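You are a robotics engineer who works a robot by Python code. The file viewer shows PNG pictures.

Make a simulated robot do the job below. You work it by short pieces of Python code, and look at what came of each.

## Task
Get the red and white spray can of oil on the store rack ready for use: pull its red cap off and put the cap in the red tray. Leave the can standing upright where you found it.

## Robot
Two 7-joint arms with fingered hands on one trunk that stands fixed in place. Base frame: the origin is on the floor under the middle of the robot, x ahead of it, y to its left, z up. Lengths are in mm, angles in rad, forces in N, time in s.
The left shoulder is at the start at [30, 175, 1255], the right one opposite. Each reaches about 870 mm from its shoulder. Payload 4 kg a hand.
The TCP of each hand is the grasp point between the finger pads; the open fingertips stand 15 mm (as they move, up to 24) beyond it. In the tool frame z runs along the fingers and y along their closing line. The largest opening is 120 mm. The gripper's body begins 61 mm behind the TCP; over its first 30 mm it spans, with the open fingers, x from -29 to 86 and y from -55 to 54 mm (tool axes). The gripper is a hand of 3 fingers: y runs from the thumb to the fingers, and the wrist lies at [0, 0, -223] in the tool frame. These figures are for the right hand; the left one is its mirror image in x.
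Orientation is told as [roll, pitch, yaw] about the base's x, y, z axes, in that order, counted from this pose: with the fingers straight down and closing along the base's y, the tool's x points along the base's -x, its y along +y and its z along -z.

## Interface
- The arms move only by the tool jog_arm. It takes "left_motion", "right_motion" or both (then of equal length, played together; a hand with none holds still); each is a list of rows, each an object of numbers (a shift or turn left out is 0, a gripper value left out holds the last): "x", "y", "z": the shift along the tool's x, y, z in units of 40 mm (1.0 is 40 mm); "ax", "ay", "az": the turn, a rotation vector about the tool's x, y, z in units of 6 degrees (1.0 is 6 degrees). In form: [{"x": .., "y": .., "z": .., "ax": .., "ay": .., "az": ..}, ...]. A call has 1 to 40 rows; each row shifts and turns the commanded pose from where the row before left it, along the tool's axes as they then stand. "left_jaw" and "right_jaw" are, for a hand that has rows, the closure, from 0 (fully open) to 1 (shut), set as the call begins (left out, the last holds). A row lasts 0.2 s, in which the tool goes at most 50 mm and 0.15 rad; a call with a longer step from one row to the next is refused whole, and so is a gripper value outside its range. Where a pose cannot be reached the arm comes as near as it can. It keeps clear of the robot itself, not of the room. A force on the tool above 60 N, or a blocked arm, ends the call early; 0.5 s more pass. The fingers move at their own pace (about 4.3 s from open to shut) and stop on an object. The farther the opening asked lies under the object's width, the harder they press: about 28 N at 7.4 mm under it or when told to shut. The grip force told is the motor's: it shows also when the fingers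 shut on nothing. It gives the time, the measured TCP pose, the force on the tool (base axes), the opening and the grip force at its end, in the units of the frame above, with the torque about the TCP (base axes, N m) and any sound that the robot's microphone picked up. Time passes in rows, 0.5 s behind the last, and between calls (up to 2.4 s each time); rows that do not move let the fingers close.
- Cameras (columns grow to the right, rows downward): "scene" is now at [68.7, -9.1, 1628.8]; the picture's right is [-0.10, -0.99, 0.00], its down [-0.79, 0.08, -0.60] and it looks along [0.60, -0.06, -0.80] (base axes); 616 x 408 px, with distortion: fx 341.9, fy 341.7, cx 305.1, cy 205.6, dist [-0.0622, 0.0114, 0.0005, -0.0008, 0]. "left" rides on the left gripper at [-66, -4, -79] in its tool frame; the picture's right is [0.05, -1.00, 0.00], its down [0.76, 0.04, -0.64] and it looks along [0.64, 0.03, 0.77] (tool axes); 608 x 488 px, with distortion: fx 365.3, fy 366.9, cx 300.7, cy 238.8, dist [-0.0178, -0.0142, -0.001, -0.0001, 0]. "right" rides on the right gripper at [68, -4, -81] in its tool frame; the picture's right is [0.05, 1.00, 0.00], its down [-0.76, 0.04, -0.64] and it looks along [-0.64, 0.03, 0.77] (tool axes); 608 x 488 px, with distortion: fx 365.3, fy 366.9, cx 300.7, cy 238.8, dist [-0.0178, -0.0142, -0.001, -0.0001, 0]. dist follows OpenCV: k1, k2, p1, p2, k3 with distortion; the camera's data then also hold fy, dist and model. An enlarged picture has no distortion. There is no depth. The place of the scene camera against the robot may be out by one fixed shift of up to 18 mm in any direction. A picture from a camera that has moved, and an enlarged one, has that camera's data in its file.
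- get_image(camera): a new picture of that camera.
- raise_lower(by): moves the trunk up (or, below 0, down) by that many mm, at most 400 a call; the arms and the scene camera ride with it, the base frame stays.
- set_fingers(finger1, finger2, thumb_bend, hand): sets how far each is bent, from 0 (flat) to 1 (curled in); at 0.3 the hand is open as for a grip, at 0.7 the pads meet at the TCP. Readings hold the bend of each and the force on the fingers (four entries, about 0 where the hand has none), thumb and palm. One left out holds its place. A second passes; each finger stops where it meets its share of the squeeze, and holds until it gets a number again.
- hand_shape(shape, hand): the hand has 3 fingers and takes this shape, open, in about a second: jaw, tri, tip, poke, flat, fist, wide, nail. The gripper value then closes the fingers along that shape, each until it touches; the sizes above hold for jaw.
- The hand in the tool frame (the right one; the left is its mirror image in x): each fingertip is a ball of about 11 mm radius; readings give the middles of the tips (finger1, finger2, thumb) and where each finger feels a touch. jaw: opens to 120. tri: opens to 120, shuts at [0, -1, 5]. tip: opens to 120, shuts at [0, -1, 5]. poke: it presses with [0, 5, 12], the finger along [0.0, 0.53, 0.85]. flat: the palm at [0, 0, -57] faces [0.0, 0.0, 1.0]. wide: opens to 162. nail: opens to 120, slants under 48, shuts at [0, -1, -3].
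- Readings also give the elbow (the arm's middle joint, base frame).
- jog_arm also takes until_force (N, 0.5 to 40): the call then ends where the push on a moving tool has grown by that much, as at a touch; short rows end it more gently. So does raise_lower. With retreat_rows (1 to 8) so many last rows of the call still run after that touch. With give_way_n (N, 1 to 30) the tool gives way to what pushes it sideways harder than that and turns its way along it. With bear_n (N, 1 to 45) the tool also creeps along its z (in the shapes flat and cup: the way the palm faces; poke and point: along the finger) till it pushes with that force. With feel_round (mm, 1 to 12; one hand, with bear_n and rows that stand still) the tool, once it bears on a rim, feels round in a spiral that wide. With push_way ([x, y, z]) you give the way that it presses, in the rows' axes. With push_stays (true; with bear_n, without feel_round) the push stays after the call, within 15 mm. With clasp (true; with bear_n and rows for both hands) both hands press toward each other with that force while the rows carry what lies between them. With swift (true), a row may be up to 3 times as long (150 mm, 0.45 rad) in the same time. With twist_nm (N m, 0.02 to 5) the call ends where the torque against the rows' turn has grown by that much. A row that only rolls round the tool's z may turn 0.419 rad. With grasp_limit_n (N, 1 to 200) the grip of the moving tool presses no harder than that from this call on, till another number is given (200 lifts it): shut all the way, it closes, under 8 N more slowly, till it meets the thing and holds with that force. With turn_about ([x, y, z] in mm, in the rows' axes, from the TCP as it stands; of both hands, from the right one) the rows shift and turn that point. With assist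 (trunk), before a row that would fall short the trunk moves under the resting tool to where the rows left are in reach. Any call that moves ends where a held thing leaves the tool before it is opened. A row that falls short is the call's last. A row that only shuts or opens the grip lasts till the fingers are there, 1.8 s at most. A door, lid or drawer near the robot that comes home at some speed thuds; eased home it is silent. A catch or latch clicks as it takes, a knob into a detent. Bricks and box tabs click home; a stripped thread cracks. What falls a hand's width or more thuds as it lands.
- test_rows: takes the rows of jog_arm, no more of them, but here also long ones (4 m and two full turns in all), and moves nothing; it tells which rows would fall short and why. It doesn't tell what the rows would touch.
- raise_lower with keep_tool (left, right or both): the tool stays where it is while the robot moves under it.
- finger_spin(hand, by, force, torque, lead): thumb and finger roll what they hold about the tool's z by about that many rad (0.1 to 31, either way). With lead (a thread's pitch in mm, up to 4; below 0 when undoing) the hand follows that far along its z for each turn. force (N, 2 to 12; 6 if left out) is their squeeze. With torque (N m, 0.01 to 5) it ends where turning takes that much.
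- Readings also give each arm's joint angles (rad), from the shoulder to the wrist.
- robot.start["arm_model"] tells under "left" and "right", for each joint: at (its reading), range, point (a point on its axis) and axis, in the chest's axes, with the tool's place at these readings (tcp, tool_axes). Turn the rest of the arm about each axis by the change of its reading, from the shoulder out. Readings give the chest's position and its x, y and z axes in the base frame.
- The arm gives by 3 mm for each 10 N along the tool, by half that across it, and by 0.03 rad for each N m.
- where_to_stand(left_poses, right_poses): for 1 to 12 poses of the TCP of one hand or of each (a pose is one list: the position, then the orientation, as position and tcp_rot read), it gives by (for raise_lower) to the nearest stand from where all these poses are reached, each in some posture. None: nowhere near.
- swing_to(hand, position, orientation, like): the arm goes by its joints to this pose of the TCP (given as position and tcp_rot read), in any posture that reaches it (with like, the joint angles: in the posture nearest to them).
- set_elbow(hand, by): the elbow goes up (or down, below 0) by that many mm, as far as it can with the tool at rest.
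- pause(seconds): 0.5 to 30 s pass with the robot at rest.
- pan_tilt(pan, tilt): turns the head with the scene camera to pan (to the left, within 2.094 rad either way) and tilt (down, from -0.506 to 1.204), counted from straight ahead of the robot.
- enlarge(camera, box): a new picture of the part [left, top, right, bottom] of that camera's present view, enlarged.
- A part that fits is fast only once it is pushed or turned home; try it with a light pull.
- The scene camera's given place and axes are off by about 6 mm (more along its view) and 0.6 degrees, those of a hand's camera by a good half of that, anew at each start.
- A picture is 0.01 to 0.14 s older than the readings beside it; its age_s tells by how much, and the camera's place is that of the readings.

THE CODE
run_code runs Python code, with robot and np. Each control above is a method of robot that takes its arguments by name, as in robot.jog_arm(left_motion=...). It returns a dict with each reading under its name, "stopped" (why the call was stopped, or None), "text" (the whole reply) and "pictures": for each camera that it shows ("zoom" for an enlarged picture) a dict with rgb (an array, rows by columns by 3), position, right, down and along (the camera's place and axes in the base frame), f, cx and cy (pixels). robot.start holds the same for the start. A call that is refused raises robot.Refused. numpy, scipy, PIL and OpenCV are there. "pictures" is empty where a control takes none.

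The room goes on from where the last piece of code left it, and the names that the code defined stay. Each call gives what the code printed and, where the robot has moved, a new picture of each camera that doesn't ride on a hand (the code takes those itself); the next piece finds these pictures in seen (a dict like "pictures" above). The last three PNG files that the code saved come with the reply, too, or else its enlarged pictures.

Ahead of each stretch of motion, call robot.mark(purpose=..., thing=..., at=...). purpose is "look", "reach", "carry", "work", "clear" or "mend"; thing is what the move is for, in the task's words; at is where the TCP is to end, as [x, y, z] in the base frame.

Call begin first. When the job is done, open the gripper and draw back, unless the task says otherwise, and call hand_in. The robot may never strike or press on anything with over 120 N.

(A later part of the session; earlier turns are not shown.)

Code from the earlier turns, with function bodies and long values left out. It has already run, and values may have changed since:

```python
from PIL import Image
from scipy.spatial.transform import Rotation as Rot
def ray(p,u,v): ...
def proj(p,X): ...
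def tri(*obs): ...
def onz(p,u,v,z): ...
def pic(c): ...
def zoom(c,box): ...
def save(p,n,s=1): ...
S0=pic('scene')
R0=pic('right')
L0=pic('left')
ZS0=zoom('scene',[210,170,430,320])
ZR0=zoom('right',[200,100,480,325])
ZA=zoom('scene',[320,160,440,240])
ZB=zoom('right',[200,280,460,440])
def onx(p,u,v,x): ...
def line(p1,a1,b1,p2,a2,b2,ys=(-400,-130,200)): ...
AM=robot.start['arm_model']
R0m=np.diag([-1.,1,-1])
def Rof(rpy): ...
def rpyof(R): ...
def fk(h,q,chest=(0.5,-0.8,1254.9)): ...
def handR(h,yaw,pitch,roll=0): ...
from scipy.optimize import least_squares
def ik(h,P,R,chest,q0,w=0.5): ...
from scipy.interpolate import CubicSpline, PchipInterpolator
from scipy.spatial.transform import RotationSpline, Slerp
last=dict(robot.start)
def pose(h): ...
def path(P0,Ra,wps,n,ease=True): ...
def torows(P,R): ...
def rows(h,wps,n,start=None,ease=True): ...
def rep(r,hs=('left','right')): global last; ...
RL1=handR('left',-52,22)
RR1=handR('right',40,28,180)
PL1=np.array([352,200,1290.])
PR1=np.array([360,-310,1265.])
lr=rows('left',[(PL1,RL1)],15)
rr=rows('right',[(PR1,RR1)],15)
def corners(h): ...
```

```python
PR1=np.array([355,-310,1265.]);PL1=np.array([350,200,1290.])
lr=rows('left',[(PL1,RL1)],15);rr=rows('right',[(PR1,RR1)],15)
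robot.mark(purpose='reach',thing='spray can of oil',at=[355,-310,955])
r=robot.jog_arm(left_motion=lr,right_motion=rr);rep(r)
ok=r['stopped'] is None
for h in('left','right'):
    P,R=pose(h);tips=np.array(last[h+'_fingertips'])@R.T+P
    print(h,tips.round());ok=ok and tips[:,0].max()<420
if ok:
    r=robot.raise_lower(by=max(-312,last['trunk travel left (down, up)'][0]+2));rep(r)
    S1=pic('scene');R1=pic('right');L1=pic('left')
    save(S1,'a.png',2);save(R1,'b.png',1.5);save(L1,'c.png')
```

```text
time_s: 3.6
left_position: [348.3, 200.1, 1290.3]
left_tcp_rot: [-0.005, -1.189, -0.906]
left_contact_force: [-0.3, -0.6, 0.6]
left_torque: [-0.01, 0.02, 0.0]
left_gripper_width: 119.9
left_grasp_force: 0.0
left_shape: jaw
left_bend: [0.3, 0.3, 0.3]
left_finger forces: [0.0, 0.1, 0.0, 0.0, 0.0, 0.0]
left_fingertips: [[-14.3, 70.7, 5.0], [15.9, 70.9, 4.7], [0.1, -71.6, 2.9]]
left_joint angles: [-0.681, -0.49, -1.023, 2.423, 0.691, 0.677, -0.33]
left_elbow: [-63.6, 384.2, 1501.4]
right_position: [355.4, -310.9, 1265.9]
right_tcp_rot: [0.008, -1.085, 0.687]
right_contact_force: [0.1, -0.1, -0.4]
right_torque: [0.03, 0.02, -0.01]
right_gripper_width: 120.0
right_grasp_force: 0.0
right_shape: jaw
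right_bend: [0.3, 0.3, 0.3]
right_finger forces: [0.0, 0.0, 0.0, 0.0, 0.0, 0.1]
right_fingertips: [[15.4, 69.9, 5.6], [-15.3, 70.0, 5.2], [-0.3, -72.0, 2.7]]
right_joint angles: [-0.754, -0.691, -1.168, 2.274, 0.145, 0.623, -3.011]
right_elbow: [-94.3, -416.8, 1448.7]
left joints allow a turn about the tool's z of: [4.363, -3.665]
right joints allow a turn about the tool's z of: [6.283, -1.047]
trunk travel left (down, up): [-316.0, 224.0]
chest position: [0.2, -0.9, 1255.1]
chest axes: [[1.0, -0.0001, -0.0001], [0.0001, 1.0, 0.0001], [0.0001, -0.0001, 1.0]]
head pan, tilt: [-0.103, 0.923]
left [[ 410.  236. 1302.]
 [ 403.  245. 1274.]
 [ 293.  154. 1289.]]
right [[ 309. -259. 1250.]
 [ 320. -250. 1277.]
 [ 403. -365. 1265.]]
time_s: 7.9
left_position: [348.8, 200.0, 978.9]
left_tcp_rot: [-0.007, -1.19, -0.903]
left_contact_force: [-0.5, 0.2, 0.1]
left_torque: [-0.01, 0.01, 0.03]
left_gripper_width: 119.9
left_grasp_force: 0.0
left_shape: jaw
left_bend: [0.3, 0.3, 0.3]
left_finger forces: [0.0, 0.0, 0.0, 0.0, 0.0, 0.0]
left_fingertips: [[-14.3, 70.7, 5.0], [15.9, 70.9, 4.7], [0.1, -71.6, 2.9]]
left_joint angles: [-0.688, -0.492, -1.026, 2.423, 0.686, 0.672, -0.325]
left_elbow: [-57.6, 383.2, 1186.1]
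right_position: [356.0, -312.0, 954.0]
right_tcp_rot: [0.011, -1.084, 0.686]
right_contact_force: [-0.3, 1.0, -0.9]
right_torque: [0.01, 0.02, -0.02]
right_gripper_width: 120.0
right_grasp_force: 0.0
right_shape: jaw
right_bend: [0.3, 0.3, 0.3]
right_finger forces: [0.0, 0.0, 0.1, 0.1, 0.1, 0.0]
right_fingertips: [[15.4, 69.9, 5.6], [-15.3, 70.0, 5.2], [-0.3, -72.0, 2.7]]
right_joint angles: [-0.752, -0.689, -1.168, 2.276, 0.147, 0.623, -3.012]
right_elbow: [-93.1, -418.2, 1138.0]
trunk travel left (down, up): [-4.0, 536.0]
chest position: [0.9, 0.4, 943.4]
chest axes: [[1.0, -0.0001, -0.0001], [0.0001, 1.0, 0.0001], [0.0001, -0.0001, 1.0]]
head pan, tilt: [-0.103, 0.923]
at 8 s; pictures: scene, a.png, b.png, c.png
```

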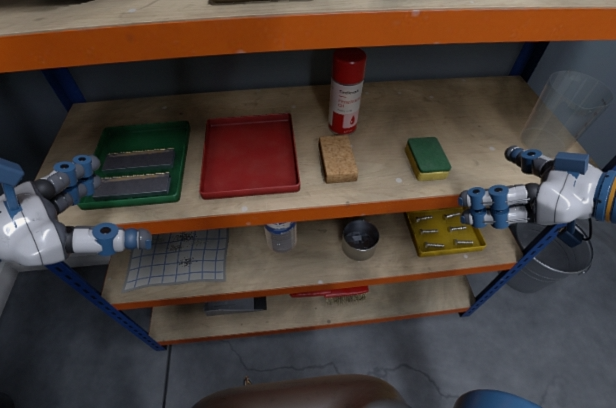

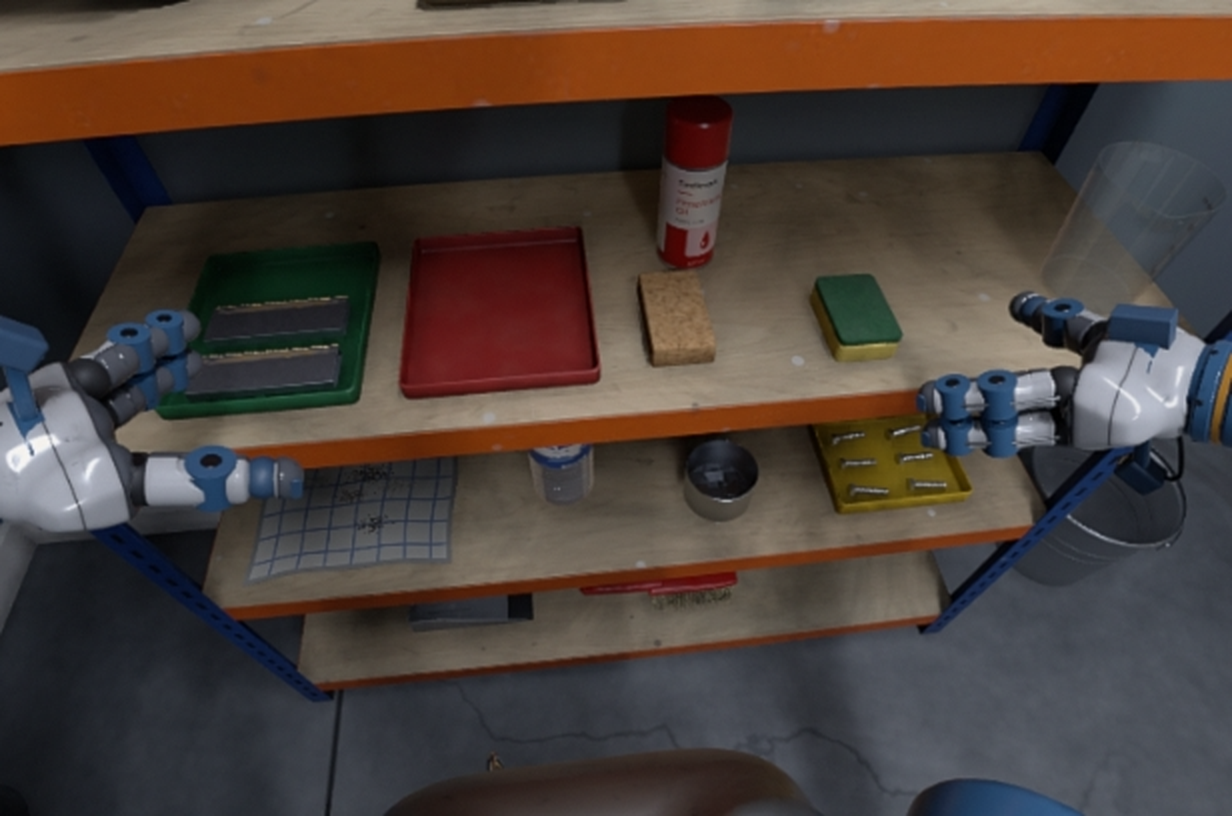

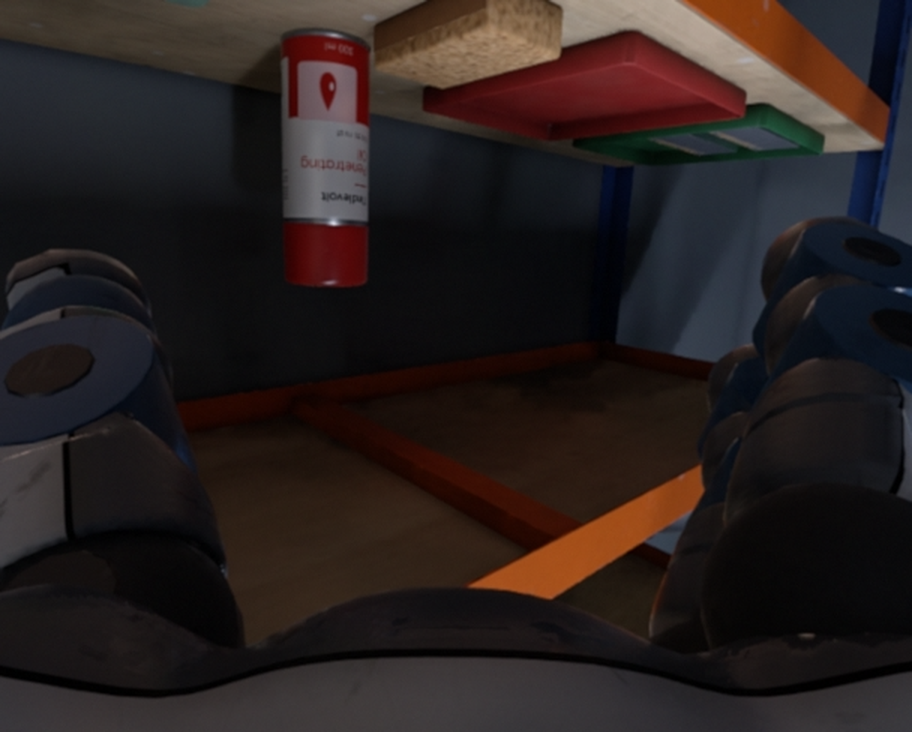

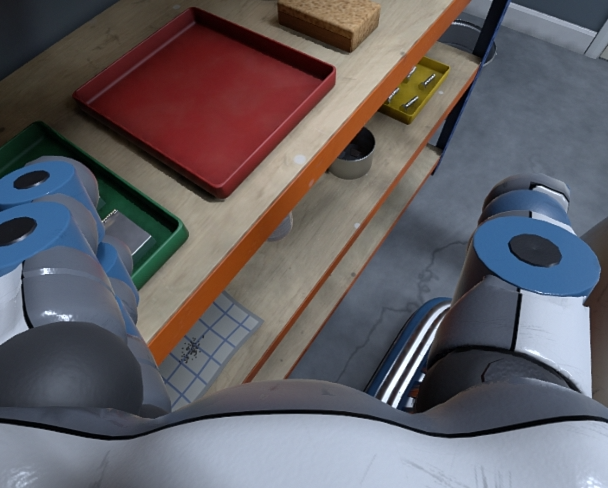

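```python
ZS1=zoom('scene',[270,40,435,150]);ZR1=zoom('right',[110,5,360,205])
save(ZS1,'a.png',2);save(ZR1,'b.png',2)
print(ZS1['rgb'].shape,ZR1['rgb'].shape,ZR1['position'],ZS1['position'])
print('spot2',tri((ZS0,149,301),(R0,1094/2,239/2),(S1,489/2,417/2),(L1,299,160),(R1,745/1.5,59/1.5)))
print('spot2 hands',tri((R0,1094/2,239/2),(L1,299,160),(R1,745/1.5,59/1.5)))
print('spot1',tri((ZS0,453,234.5),(ZR0,221,76),(S1,797/2,360/2)))
print('spot3',tri((ZS0,358.5,152),(ZR0,326,232.5),(R1,369/1.5,18/1.5)))
```

```text
(411, 616, 3) (486, 608, 3) [ 278.5 -380.7  932.4] [  68.4   -9.2 1317.9]
spot2 (array([463.9,  62.1, 794.2]), [3.8, 5.7, 4.8, 5.0, 2.5])
spot2 hands (array([463.5,  58. , 794.3]), [4.4, 4.0, 0.9])
spot1 (array([ 498.7, -245. ,  800.6]), [1.7, 5.3, 4.0])
spot3 (array([ 610.6, -167.7,  793. ]), [2.9, 3.8, 1.5])
at 8 s; pictures: a.png, b.png
```

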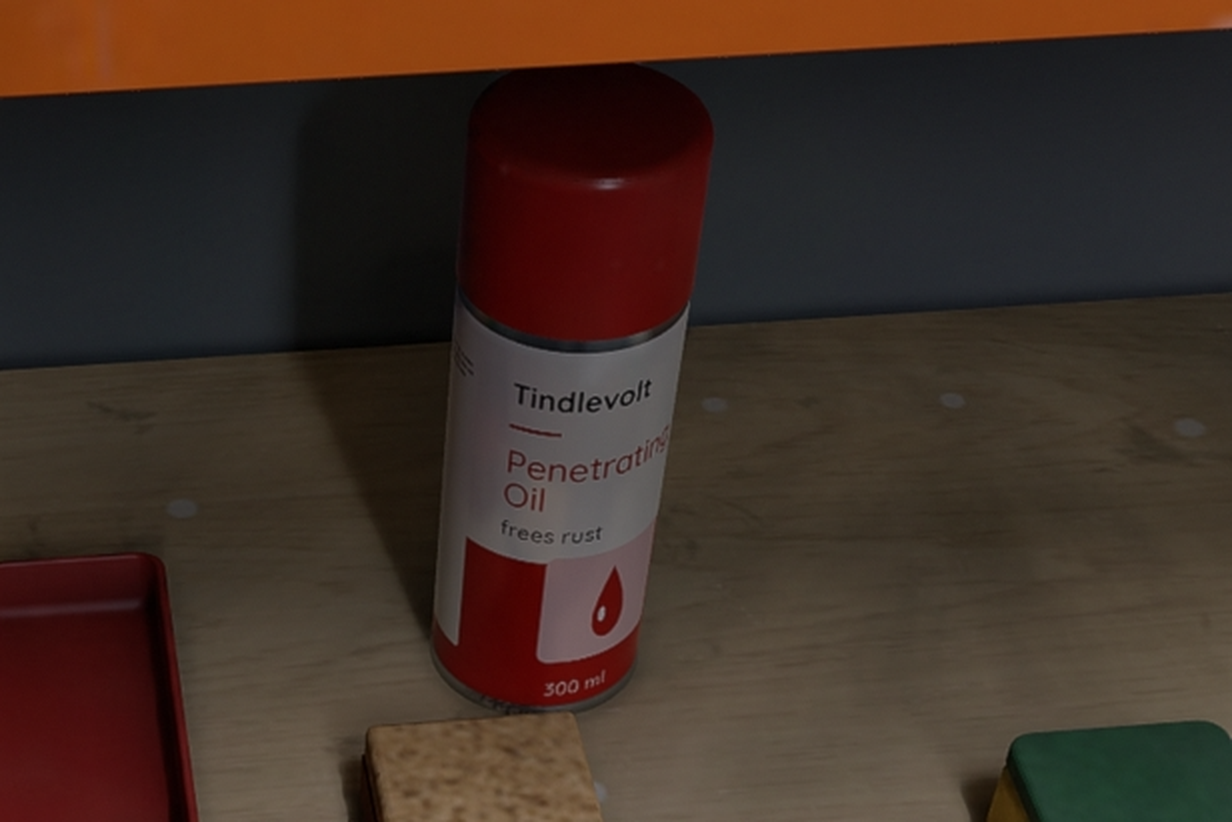

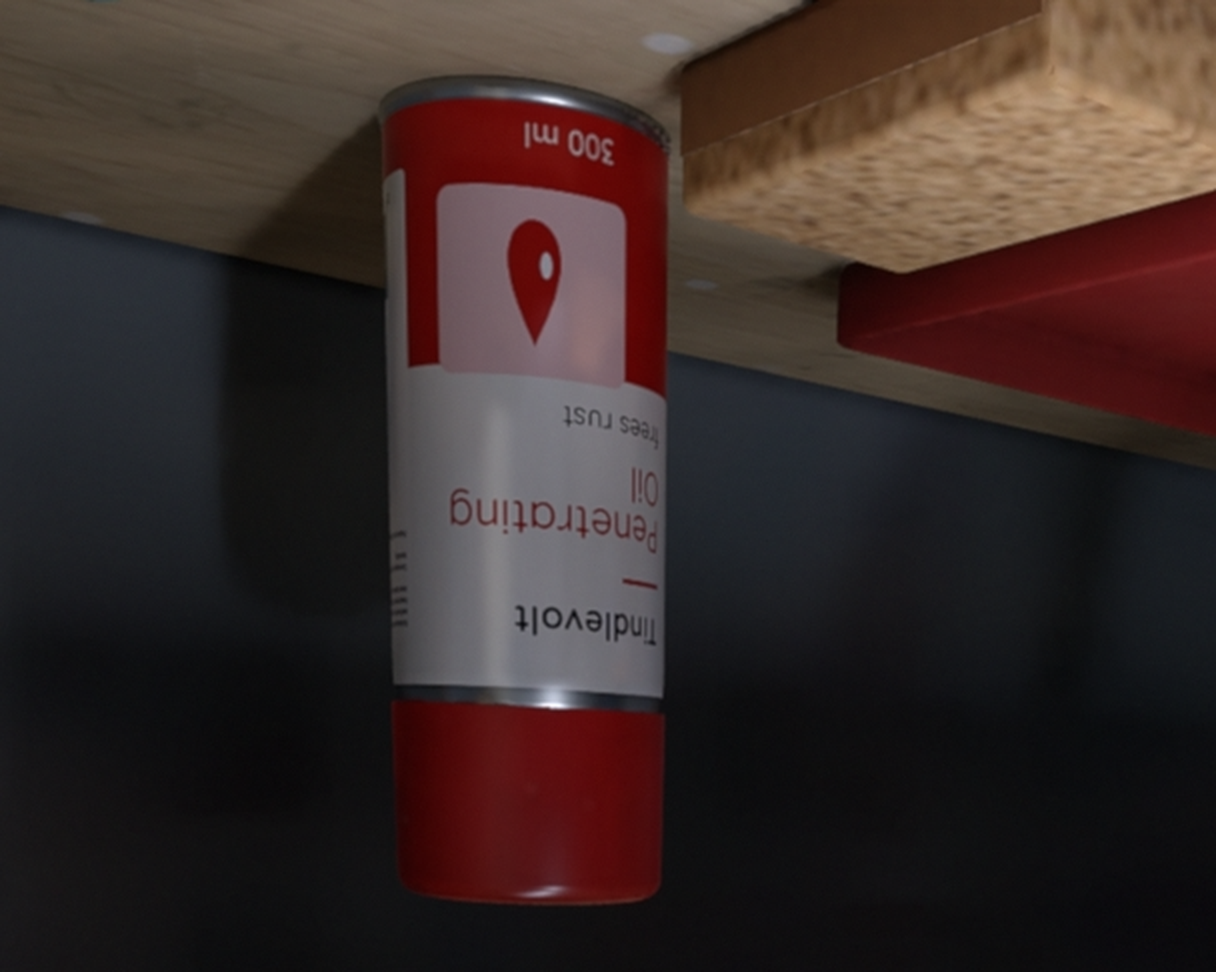

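```python
def h2(u,v,s=2): return ((u+.5)/s-.5,(v+.5)/s-.5)
OBS={
'spot2':[('s',ZS0,(149,301)),('r',R0,h2(1094,239)),('s',S1,h2(489,417)),('l',L1,(299,160)),('r',R1,h2(745,59,1.5))],
'spot1':[('s',ZS0,(453,234.5)),('r',ZR0,(221,76)),('s',S1,h2(797,360))],
'spot3':[('s',ZS0,(358.5,152)),('r',ZR0,(326,232.5)),('r',ZR1,h2(667,43)),('s',ZA,h2(196,675))],
'spot4':[('s',ZS1,h2(182,508)),('r',ZR1,h2(700,285)),('r',ZB,h2(934,115))],
'spotk':[('s',ZS0,(349,287)),('r',ZR0,(426,13)),('s',S1,h2(695,405)),('l',L1,(403,53))],
'tip':[('s',ZS1,h2(616,565)),('r',ZR1,h2(535,346)),('r',ZR0,(313,324))],
'white':[('s',ZS1,h2(601,613)),('r',ZR1,h2(546,266)),('s',ZA,h2(204,493)),('r',ZR0,(315,309))],
'line':[('s',ZS1,h2(561,435)),('r',ZR1,h2(623,580)),('r',ZB,h2(766,84))],
'upper':[('s',ZA,(457,104)),('r',ZB,(245,280))],
'beam':[('s',ZA,(270,159)),('s',S1,h2(830,26))],
}
def corr(p,c):
    A=np.stack([p['right'],p['down'],p['along']],1)
    B=A@Rot.from_rotvec(c[3:]).as_matrix()
    q=dict(p);q['position']=np.array(p['position'])+A@c[:3];q['right'],q['down'],q['along']=B.T
    return q
def bundle(OBS):
    names=list(OBS)
    X0=np.array([tri(*[(p,*uv) for _,p,uv in OBS[n]])[0] for n in names])
    sig={'s':np.r_[[9,9,11],[0.008]*3],'r':np.r_[[2.5,2.5,3.5],[0.005]*3],'l':np.r_[[2.5,2.5,3.5],[0.005]*3]}
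    def f(x):
        C=dict(zip('srl',x[:18].reshape(3,6)));X=x[19:].reshape(-1,3);res=[]
        for k in 'srl': res+=list(C[k]/sig[k])
        for n,Xi in zip(names,X):
            for k,p,uv in OBS[n]:
                res+=list((proj(corr(p,C[k]),Xi)[0]-uv)/p['f']/0.0025)
            if n.startswith('spot'): res.append((Xi[2]-x[18])/0.5)
        return np.array(res)
    s=least_squares(f,np.r_[np.zeros(18),790,X0.ravel()],x_scale=np.r_[np.tile([1,1,1,.001,.001,.001],3),np.ones(1+X0.size)])
    cov=np.linalg.inv(s.jac.T@s.jac)
    print('cost',s.cost,'shelf z',s.x[18],'+-',cov[18,18]**.5)
    C=dict(zip('srl',s.x[:18].reshape(3,6)))
    for k in C: print(k,C[k][:3],np.degrees(C[k][3:]))
    for n,X in zip(names,s.x[19:].reshape(-1,3)): print(n,X)
    return C,s.x[18]
C,ZSH=bundle(OBS)
def canfit(edges):
    def f(x):
        res=[]
        for p,uv in edges:
            o,d=ray(p,*uv);d2=d[:2]/np.linalg.norm(d[:2]);w=x[:2]-o[:2]
            res.append(abs(w[0]*d2[1]-w[1]*d2[0])-x[2])
        return res
    s=least_squares(f,[675,-161,33]);return s.x,s.fun
cS=corr(ZS1,C['s']);cR=corr(ZR1,C['r'])
E=[(cS,h2(433,640)),(cS,h2(638,660)),(cS,h2(455,305)),(cS,h2(689,315)),(cR,h2(383,150)),(cR,h2(668,180)),(cR,h2(392,680)),(cR,h2(664,690))]
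cx,res=canfit(E);print(cx,res)
def zfront(p,uv,c):
    o,d=ray(p,*uv);n=np.linalg.norm(d[:2]);D=np.linalg.norm(c[:2]-o[:2])-c[2];return o[2]+d[2]*D/n
print('right: base,cap bottom,top',[zfront(cR,h2(*uv),cx) for uv in((525,78),(528,708),(530,905))])
print('scene: base,cap bottom,top',[zfront(cS,h2(*uv),cx) for uv in((532,716),(570,341),(588,180))])
z0=corr(ZR0,C['r']);s1=corr(S1,C['s']);l1=corr(L1,C['l']);r1=corr(R1,C['r'])
print('cork far right top',tri((z0,341,264),(cS,*h2(574,712))),'near right',tri((z0,365,112),(cR,*h2(1050,70))))
print('sponge',tri((z0,158,222),(s1,*h2(816,277))),tri((z0,45,77),(s1,*h2(902,338))))
print('tray',tri((l1,335,69),(s1,*h2(598,372))),tri((l1,220,191),(s1,*h2(402,386))),tri((l1,74,95),(s1,*h2(414,238))),tri((l1,193,7),(s1,*h2(582,227))))
print('beam bottom',onx(s1,300,50,450),onx(r1,*h2(600,517,1.5),450))
print('cross beam',onz(r1,*h2(295,410,1.5),1095),onz(r1,*h2(525,550,1.5),1095))
print('jug',onz(s1,*h2(1095,275),ZSH),onz(s1,*h2(1042,275),ZSH))
```

```text
cost 4.531003910327328 shelf z 797.8637791802773 +- 1.519322989376385
s [ 3.75  5.15 11.18] [0.22 0.05 0.23]
r [ 0.68  2.8  -0.73] [-0.14  0.12  0.18]
l [ 2.11  1.37 -0.84] [-0.08  0.23  0.13]
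spot2 [461.69  59.25 797.84]
spot1 [ 499.67 -245.57  797.87]
spot3 [ 607.92 -167.76  797.88]
spot4 [758.2  -57.92 797.93]
spotk [ 456.14 -133.16  797.79]
tip [ 644.6  -177.07  851.32]
white [ 645.3  -174.01  834.45]
line [ 642.94 -155.52  898.52]
upper [ 466.83 -248.67 1144.98]
beam [ 452.43 -177.11 1140.95]
[ 673.84 -162.52   32.25] [ 0.04  0.18  0.06 -0.06 -0.33 -0.19  0.23  0.08]
right: base,cap bottom,top [np.float64(798.2527734537786), np.float64(928.4654110788175), np.float64(973.2374730120628)]
scene: base,cap bottom,top [np.float64(798.4125158243993), np.float64(927.7260089368594), np.float64(973.1057352190217)]
cork far right top (array([ 612.6, -160.6,  825.8]), [0.6, 0.6]) near right (array([ 503.2, -163. ,  825.9]), [0.9, 0.9])
sponge (array([ 581.1, -280.5,  832.9]), [0.2, 0.2]) (array([ 492.3, -342.8,  827.3]), [1.0, 1.0])
tray (array([491. , -45.2, 817.1]), [0.9, 0.9]) (array([486.9, 137. , 820.7]), [2.0, 2.0]) (array([691.2, 137.5, 826.9]), [4.4, 4.4]) (array([703.9, -47.8, 818. ]), [2.3, 2.3])
beam bottom [ 450.   -47.5 1104.5] [ 450.   -91.5 1104.3]
cross beam [ 732.5 -163.8 1095. ] [ 444.5 -171.6 1095. ]
jug [ 593.  -627.1  797.9] [ 598.5 -562.9  797.9]
at 8 s; pictures: none, as the robot has not moved
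```

```python
from PIL import ImageDraw
def overlay(p,pts,name,s=2,gain=1.0):
    im=Image.fromarray(np.clip(255*(p['rgb']/255.)**(1/gain),0,255).astype('uint8'));im=im.resize((im.width*s,im.height*s),Image.LANCZOS);d=ImageDraw.Draw(im)
    for lab,X in pts:
        u,v=(proj(p,X)[0]+.5)*s-.5;d.ellipse([u-3,v-3,u+3,v+3],outline='yellow');d.text((u+5,v),str(lab),fill='yellow')
    im.save(name)
ZX=corr(zoom('right',[110,200,490,420]),C['r']);overlay(ZX,[],'a.png',2,1.8)
ZH=corr(zoom('scene',[450,135,616,260]),C['s'])
P,R=pose('right')
T=[(68,-4,-81),(86,-4,-81),(86,-4,-100),(100,-4,-100),(-29,0,-90),(-45,0,-90),(-45,0,-120),(0,0,-153)]+[tuple(t) for t in last['right_fingertips']]
overlay(ZH,[(t,P+R@np.array(t)) for t in T],'b.png',2,1.3)
ZL=corr(zoom('scene',[0,145,170,275]),C['s'])
P,R=pose('left')
T=[(-66,-4,-79),(-86,-4,-81),(-86,-4,-100)]+[tuple(t) for t in last['left_fingertips']]
overlay(ZL,[(t,P+R@np.array(t)) for t in T],'c.png',2,1.3)
```

```text
at 8 s; pictures: a.png, b.png, c.png
```

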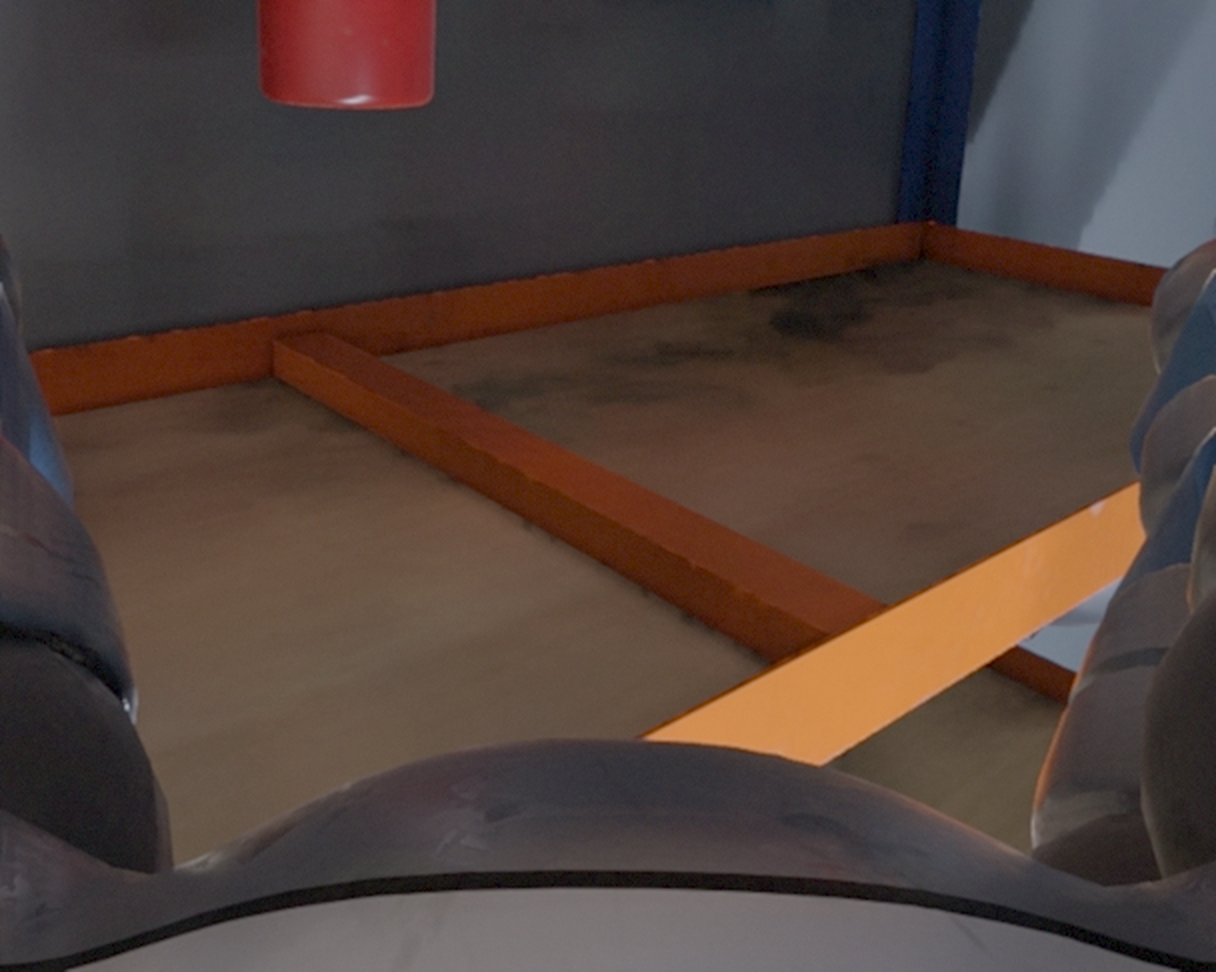

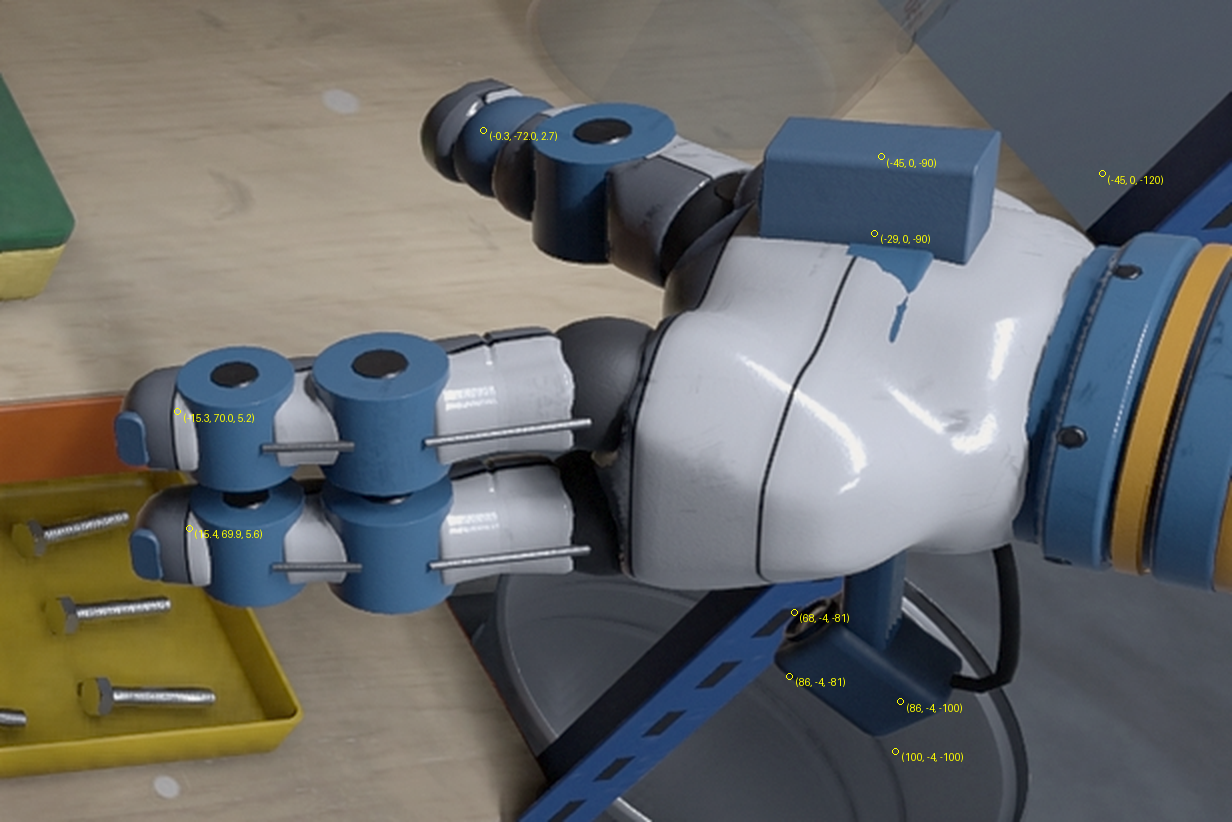

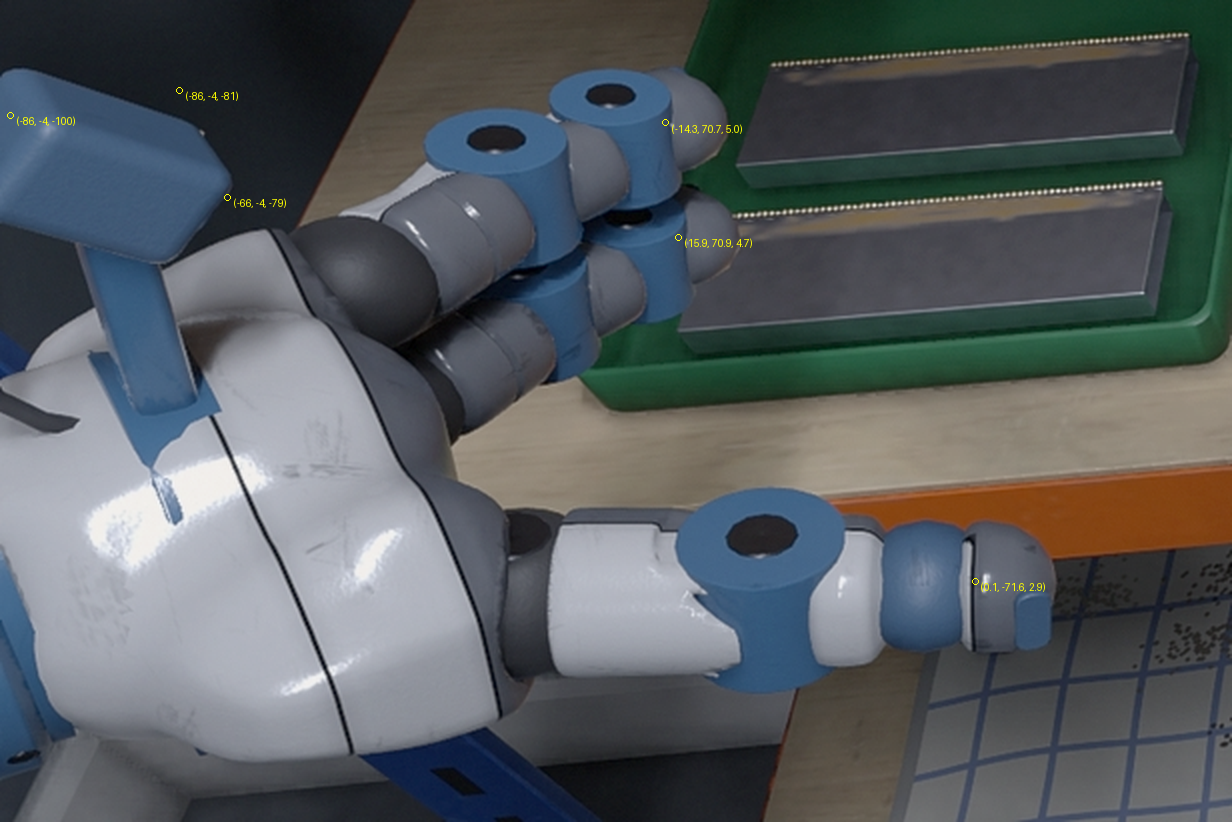

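```python
b=onz(ZX,*h2(275,316),1104.4);print('back beam',b,onz(ZX,*h2(925,222),1104.4))
print('cross',onx(ZX,*h2(274,341),b[0]),onx(ZX,*h2(324,332),b[0]),'board',onx(ZX,*h2(274,376),b[0]))
CAN=np.array([673.8,-162.5])
RRg=handR('right',42,20,180);PRg=np.r_[CAN,874]
RRa=handR('right',42,22,180)
PRa=PRg-95*RRa[:,2]+[0,0,8]
print(PRa,'cam corner',PRa+RRa@[92,-4,-100],PRg+RRg@[92,-4,-100],PRg+RRg@[92,-18,-100],PRg+RRg@[80,-18,-81])
rr=rows('right',[(PRa,RRa),(PRg,RRg)],14)
print(robot.test_rows(right_motion=rr)['text'])
chest=np.array(last['chest position'])
def simulate(h,P,R,q=None,step=2):
    q=np.array(last[h+'_joint angles']) if q is None else q
    for i,(p,r_) in enumerate(zip(P,R)):
        q,e=ik(h,p,r_,chest,q,w=2)
        if i%step==0 or i==len(P)-1:
            pts=fk(h,q,chest)[2];print(p.round(),q,round(e,1),'elbow',pts[3].round(),'p5',pts[4].round(),'wrist',pts[5].round())
    return q
simulate('right',*path(*pose('right'),[(PRa,RRa),(PRg,RRg)],14))
RLg=handR('left',-50,12);PLg=np.r_[CAN,956]
PLa=PLg-100*RLg[:,2]
simulate('left',*path(*pose('left'),[(PLa,RLg),(PLg,RLg)],14))
```

```text
back beam [ 842.9 -114.2 1104.4] [ 831.7  482.7 1104.4]
cross [ 842.9 -115.1 1118.3] [ 842.9  -85.4 1117.9] board [ 842.9 -115.5 1138.1]
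[ 608.34 -221.44  917.59] cam corner [ 516.5  -309.51  869.75] [ 583.26 -249.41  821.75] [ 592.63 -259.81  821.75] [ 608.95 -245.12  826.53]
every row is in reach
right fingertips at the last pose, as now bent (base frame): [[625.0, -109.0, 857.0], [633.0, -102.0, 885.0], [723.0, -212.0, 872.0]]
[ 356. -312.  954.] [-0.76 -0.7  -1.17  2.27  0.13  0.63 -3.  ] 0.0 elbow [ -94. -419. 1136.] p5 [   7. -446. 1123.] wrist [ 205. -439. 1058.]
[ 396. -306.  953.] [-0.96 -0.66 -1.3   2.2   0.15  0.56 -3.  ] 0.0 elbow [ -54. -436. 1135.] p5 [  48. -456. 1121.] wrist [ 245. -434. 1054.]
[ 450. -292.  949.] [-1.24 -0.64 -1.49  2.11  0.16  0.48 -2.98] 0.0 elbow [   2. -452. 1129.] p5 [ 105. -463. 1114.] wrist [ 298. -423. 1047.]
[ 509. -272.  941.] [-1.56 -0.67 -1.7   1.99  0.13  0.41 -2.95] 0.0 elbow [  63. -460. 1115.] p5 [ 167. -462. 1099.] wrist [ 357. -405. 1034.]
[ 566. -245.  929.] [-1.83 -0.74 -1.87  1.86  0.09  0.35 -2.92] 0.0 elbow [ 123. -458. 1095.] p5 [ 227. -453. 1080.] wrist [ 413. -381. 1017.]
[ 615. -218.  915.] [-2.04 -0.82 -1.99  1.73  0.06  0.31 -2.91] 0.0 elbow [ 175. -447. 1073.] p5 [ 278. -437. 1058.] wrist [ 461. -356.  998.]
[ 651. -187.  893.] [-2.19 -0.92 -2.07  1.63  0.03  0.25 -2.91] 0.0 elbow [ 216. -432. 1049.] p5 [ 319. -418. 1033.] wrist [ 496. -326.  972.]
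[ 674. -162.  874.] [-2.25 -1.04 -2.05  1.57 -0.27  0.22 -2.68] 0.1 elbow [ 242. -424. 1015.] p5 [ 343. -405. 1000.] wrist [ 518. -303.  950.]
[349. 200. 979.] [-0.69 -0.49 -1.03  2.42  0.69  0.67 -0.33] 0.0 elbow [ -59.  386. 1188.] p5 [  41.  396. 1161.] wrist [ 222.  363. 1062.]
[381. 167. 979.] [-0.93 -0.44 -1.15  2.42  0.85  0.54 -0.42] 0.0 elbow [ -20.  396. 1190.] p5 [  81.  391. 1161.] wrist [ 252.  331. 1057.]
[426. 119. 979.] [-1.44 -0.48 -1.43  2.38  1.01  0.3  -0.52] 0.0 elbow [  46.  421. 1170.] p5 [ 142.  390. 1144.] wrist [ 295.  284. 1051.]
[481.  59. 978.] [-1.92 -0.71 -1.63  2.27  1.01 -0.03 -0.55] 0.0 elbow [ 140.  443. 1112.] p5 [ 225.  385. 1100.] wrist [ 347.  225. 1043.]
[539.  -5. 978.] [-2.25 -0.98 -1.71  2.1   1.01 -0.28 -0.66] 0.0 elbow [ 234.  420. 1047.] p5 [ 309.  347. 1050.] wrist [ 402.  161. 1034.]
[594. -68. 977.] [-2.25 -1.37 -1.57  2.04  1.03 -0.46 -1.01] 69.8 elbow [264. 415. 926.] p5 [337. 343. 949.] wrist [422. 159. 997.]
[ 641. -123.  970.] [-2.25 -1.47 -1.61  2.01  0.95 -0.4  -1.03] 133.9 elbow [267. 407. 895.] p5 [342. 337. 915.] wrist [433. 156. 964.]
[ 674. -162.  956.] [-2.25 -1.47 -1.66  1.99  0.88 -0.34 -0.98] 180.1 elbow [267. 407. 893.] p5 [344. 337. 907.] wrist [439. 155. 946.]
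at 8 s; pictures: scene
```

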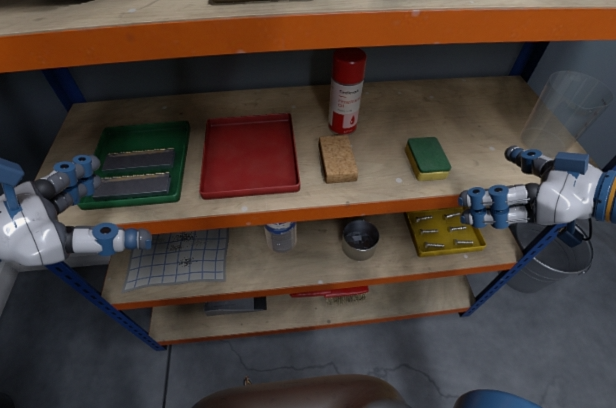

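```python
print(robot.test_rows(left_motion=rows('left',[(PLa,RLg),(PLg,RLg)],16))['text'])
def ike(h,P,R,ez,q0,w=0.05):
    rg=np.array(AM[h]['range']);q0=np.clip(q0,rg[:,0]+1e-3,rg[:,1]-1e-3)
    def f(q):
        p,Rr,pts=fk(h,q,chest)
        return np.r_[p-P,300*Rot.from_matrix(Rr@R.T).as_rotvec(),0.1*(pts[3,2]-ez),w*(q-q0)]
    s=least_squares(f,q0,bounds=(rg[:,0],rg[:,1]))
    return s.x,np.linalg.norm(s.fun[:6])
for nm,P,R in(('now',*pose('left')),('mid',np.array([450,100,975.]),handR('left',-50,15)),('pre',PLa,RLg),('grasp',PLg,RLg),('tray',np.array([630,15,830.]),handR('left',-40,20))):
    for ez in(950,1050,1150,1250):
        q,e=ike('left',P,R,ez,np.array([0.8,1.0,1.0,1.8,0.7,-0.5,-0.5]))
        pts=fk('left',q,chest)[2];print(nm,ez,q,round(e,1),'elbow',pts[3].round(),'p5',pts[4].round(),'wrist',pts[5].round())
```

```text
every row is in reach
left fingertips at the last pose, as now bent (base frame): [[733.0, -122.0, 969.0], [729.0, -117.0, 940.0], [621.0, -210.0, 954.0]]
now 950 [ 1.86  1.27  2.15  2.42 -0.84  0.76  1.19] 0.0 elbow [-29. 505. 950.] p5 [ 63. 480. 994.] wrist [ 222.  363. 1062.]
now 1050 [ 2.06  0.96  2.07  2.42 -0.32  0.55  0.68] 0.0 elbow [ -65.  478. 1050.] p5 [  38.  461. 1064.] wrist [ 222.  363. 1062.]
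now 1150 [2.25 0.69 2.05 2.42 0.31 0.55 0.04] 0.3 elbow [ -70.  431. 1134.] p5 [  34.  428. 1123.] wrist [ 222.  363. 1062.]
now 1250 [2.25 0.67 2.05 2.42 0.34 0.56 0.01] 2.4 elbow [ -67.  429. 1139.] p5 [  37.  426. 1126.] wrist [ 225.  363. 1061.]
mid 950 [ 1.38  1.24  1.84  2.37  1.54 -0.52 -1.3 ] 0.0 elbow [125. 497. 950.] p5 [204. 436. 982.] wrist [ 312.  265. 1033.]
mid 1050 [ 1.45  0.92  1.71  2.37 -1.43  0.17  1.78] 0.0 elbow [  96.  486. 1050.] p5 [ 184.  429. 1053.] wrist [ 312.  265. 1033.]
mid 1150 [ 1.49  0.55  1.55  2.37  1.48  0.22 -1.02] 0.0 elbow [  81.  434. 1150.] p5 [ 173.  392. 1123.] wrist [ 312.  265. 1033.]
mid 1250 [-0.    0.09 -0.2   2.37  1.67  0.81 -1.01] 0.0 elbow [  94.  295. 1250.] p5 [ 182.  294. 1194.] wrist [ 312.  265. 1033.]
pre 950 [ 0.59  1.38  1.52  1.79  1.01 -0.53 -0.97] 0.0 elbow [322. 340. 950.] p5 [392. 266. 974.] wrist [ 471.   79. 1023.]
pre 1050 [ 0.52  1.05  1.19  1.79  0.69 -0.25 -0.33] 0.0 elbow [ 303.  338. 1050.] p5 [ 378.  265. 1049.] wrist [ 471.   79. 1023.]
pre 1150 [ 0.2   0.73  0.63  1.79 -0.82 -0.29  1.53] 0.0 elbow [ 273.  280. 1150.] p5 [ 355.  221. 1123.] wrist [ 471.   79. 1023.]
pre 1250 [-0.66  0.7  -0.55  1.79 -1.   -0.79  2.24] 0.3 elbow [ 229.  132. 1209.] p5 [ 323.  111. 1167.] wrist [ 471.   79. 1023.]
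grasp 950 [ 0.32  1.46  1.42  1.41  1.07 -0.43 -1.1 ] 0.0 elbow [356. 252. 950.] p5 [435. 184. 966.] wrist [ 534.    4. 1002.]
grasp 1050 [ 0.17  1.13  0.92  1.41  0.48 -0.12 -0.05] 0.0 elbow [ 341.  241. 1050.] p5 [ 423.  176. 1044.] wrist [ 534.    4. 1002.]
grasp 1150 [-0.47  0.91 -0.2   1.41 -1.05 -0.54  2.24] 0.0 elbow [ 288.  121. 1150.] p5 [ 382.   82. 1122.] wrist [ 534.    4. 1002.]
grasp 1250 [-0.6   0.94 -0.41  1.41 -1.01 -0.64  2.35] 0.9 elbow [ 277.   91. 1154.] p5 [ 373.   59. 1125.] wrist [ 533.    4. 1003.]
tray 950 [ 0.78  1.29  1.18  1.86  0.59 -0.39 -0.51] 0.0 elbow [285. 393. 950.] p5 [365. 328. 936.] wrist [470. 149. 906.]
tray 1050 [ 0.56  0.99  0.8   1.86 -0.24 -0.31  0.63] 0.0 elbow [ 291.  357. 1050.] p5 [ 370.  301. 1010.] wrist [470. 149. 906.]
tray 1150 [-0.15  0.8  -0.16  1.86 -0.85 -0.69  1.79] 0.0 elbow [ 291.  215. 1150.] p5 [ 370.  196. 1084.] wrist [470. 149. 906.]
tray 1250 [-0.39  0.85 -0.47  1.86 -0.85 -0.84  1.97] 0.8 elbow [ 288.  160. 1157.] p5 [ 367.  155. 1089.] wrist [469. 149. 907.]
at 8 s; pictures: scene
```

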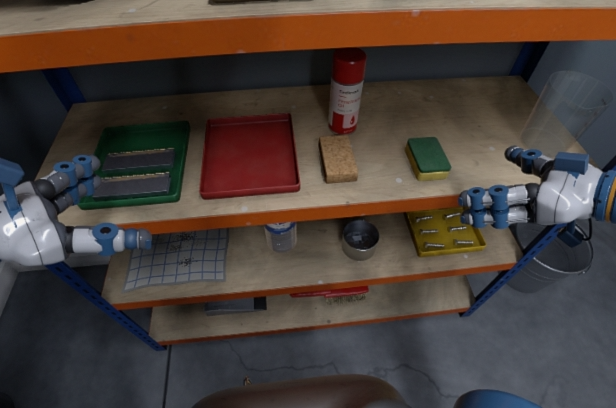

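```python
RLg=handR('left',-50,13);PLg=np.r_[CAN,956]
PL2=np.r_[CAN-235*np.array([np.cos(np.radians(50)),-np.sin(np.radians(50))]),958]
PR2=np.r_[CAN-135*np.array([np.cos(np.radians(42)),np.sin(np.radians(42))]),918]
print(PL2,PR2)
lr=rows('left',[(PL2,RLg)],11);rr=rows('right',[(PR2,RRg)],11)
t=robot.test_rows(left_motion=lr,right_motion=rr);print(t['text'])
if 'every row is in reach' in t['text']:
    robot.mark(purpose='reach',thing='spray can of oil',at=[float(v) for v in PRg])
    r=robot.jog_arm(left_motion=lr,right_motion=rr,left_jaw=0.13,right_jaw=0.13);rep(r)
    S2=pic('scene');R2=pic('right');L2=pic('left')
    save(R2,'b.png',2);save(L2,'c.png',2)
```

```text
[522.74  17.52 958.  ] [ 573.48 -252.83  918.  ]
every row is in reach
left fingertips at the last pose, as now bent (base frame): [[582.0, 57.0, 971.0], [578.0, 63.0, 942.0], [469.0, -31.0, 957.0]]
right fingertips at the last pose, as now bent (base frame): [[526.0, -199.0, 901.0], [533.0, -192.0, 929.0], [623.0, -302.0, 916.0]]
time_s: 10.6
left_position: [523.7, 18.8, 959.1]
left_tcp_rot: [0.018, -1.339, -0.888]
left_contact_force: [0.0, -0.7, -0.2]
left_torque: [0.02, 0.0, 0.0]
left_gripper_width: 104.6
left_grasp_force: 0.1
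left_shape: jaw
left_bend: [0.35, 0.35, 0.35]
left_finger forces: [0.0, 0.1, 0.0, 0.1, 0.0, 0.0]
left_fingertips: [[-14.9, 63.0, 4.8], [14.5, 62.5, 5.1], [0.2, -64.5, 3.5]]
left_joint angles: [-2.129, -1.082, -1.649, 2.182, 0.942, -0.321, -0.702]
left_elbow: [218.6, 443.6, 1008.9]
right_position: [572.4, -251.2, 917.8]
right_tcp_rot: [-0.012, -1.213, 0.749]
right_contact_force: [-0.9, -0.1, -0.2]
right_torque: [0.02, 0.02, 0.0]
right_gripper_width: 104.8
right_grasp_force: 0.0
right_shape: jaw
right_bend: [0.35, 0.35, 0.35]
right_finger forces: [0.0, 0.0, 0.1, 0.0, 0.0, 0.1]
right_fingertips: [[14.8, 62.1, 5.1], [-14.6, 62.4, 4.9], [0.2, -64.1, 2.8]]
right_joint angles: [-1.796, -0.935, -1.744, 1.836, -0.344, 0.361, -2.623]
right_elbow: [124.8, -483.0, 1037.4]
left joints allow a turn about the tool's z of: [4.189, -4.014]
right joints allow a turn about the tool's z of: [6.283, -1.047]
trunk travel left (down, up): [-4.0, 536.0]
chest position: [1.5, -0.9, 942.8]
chest axes: [[1.0, 0.0, -0.0001], [0.0, 1.0, 0.0], [0.0001, 0.0, 1.0]]
head pan, tilt: [-0.103, 0.923]
at 11 s; pictures: scene, b.png, c.png
```

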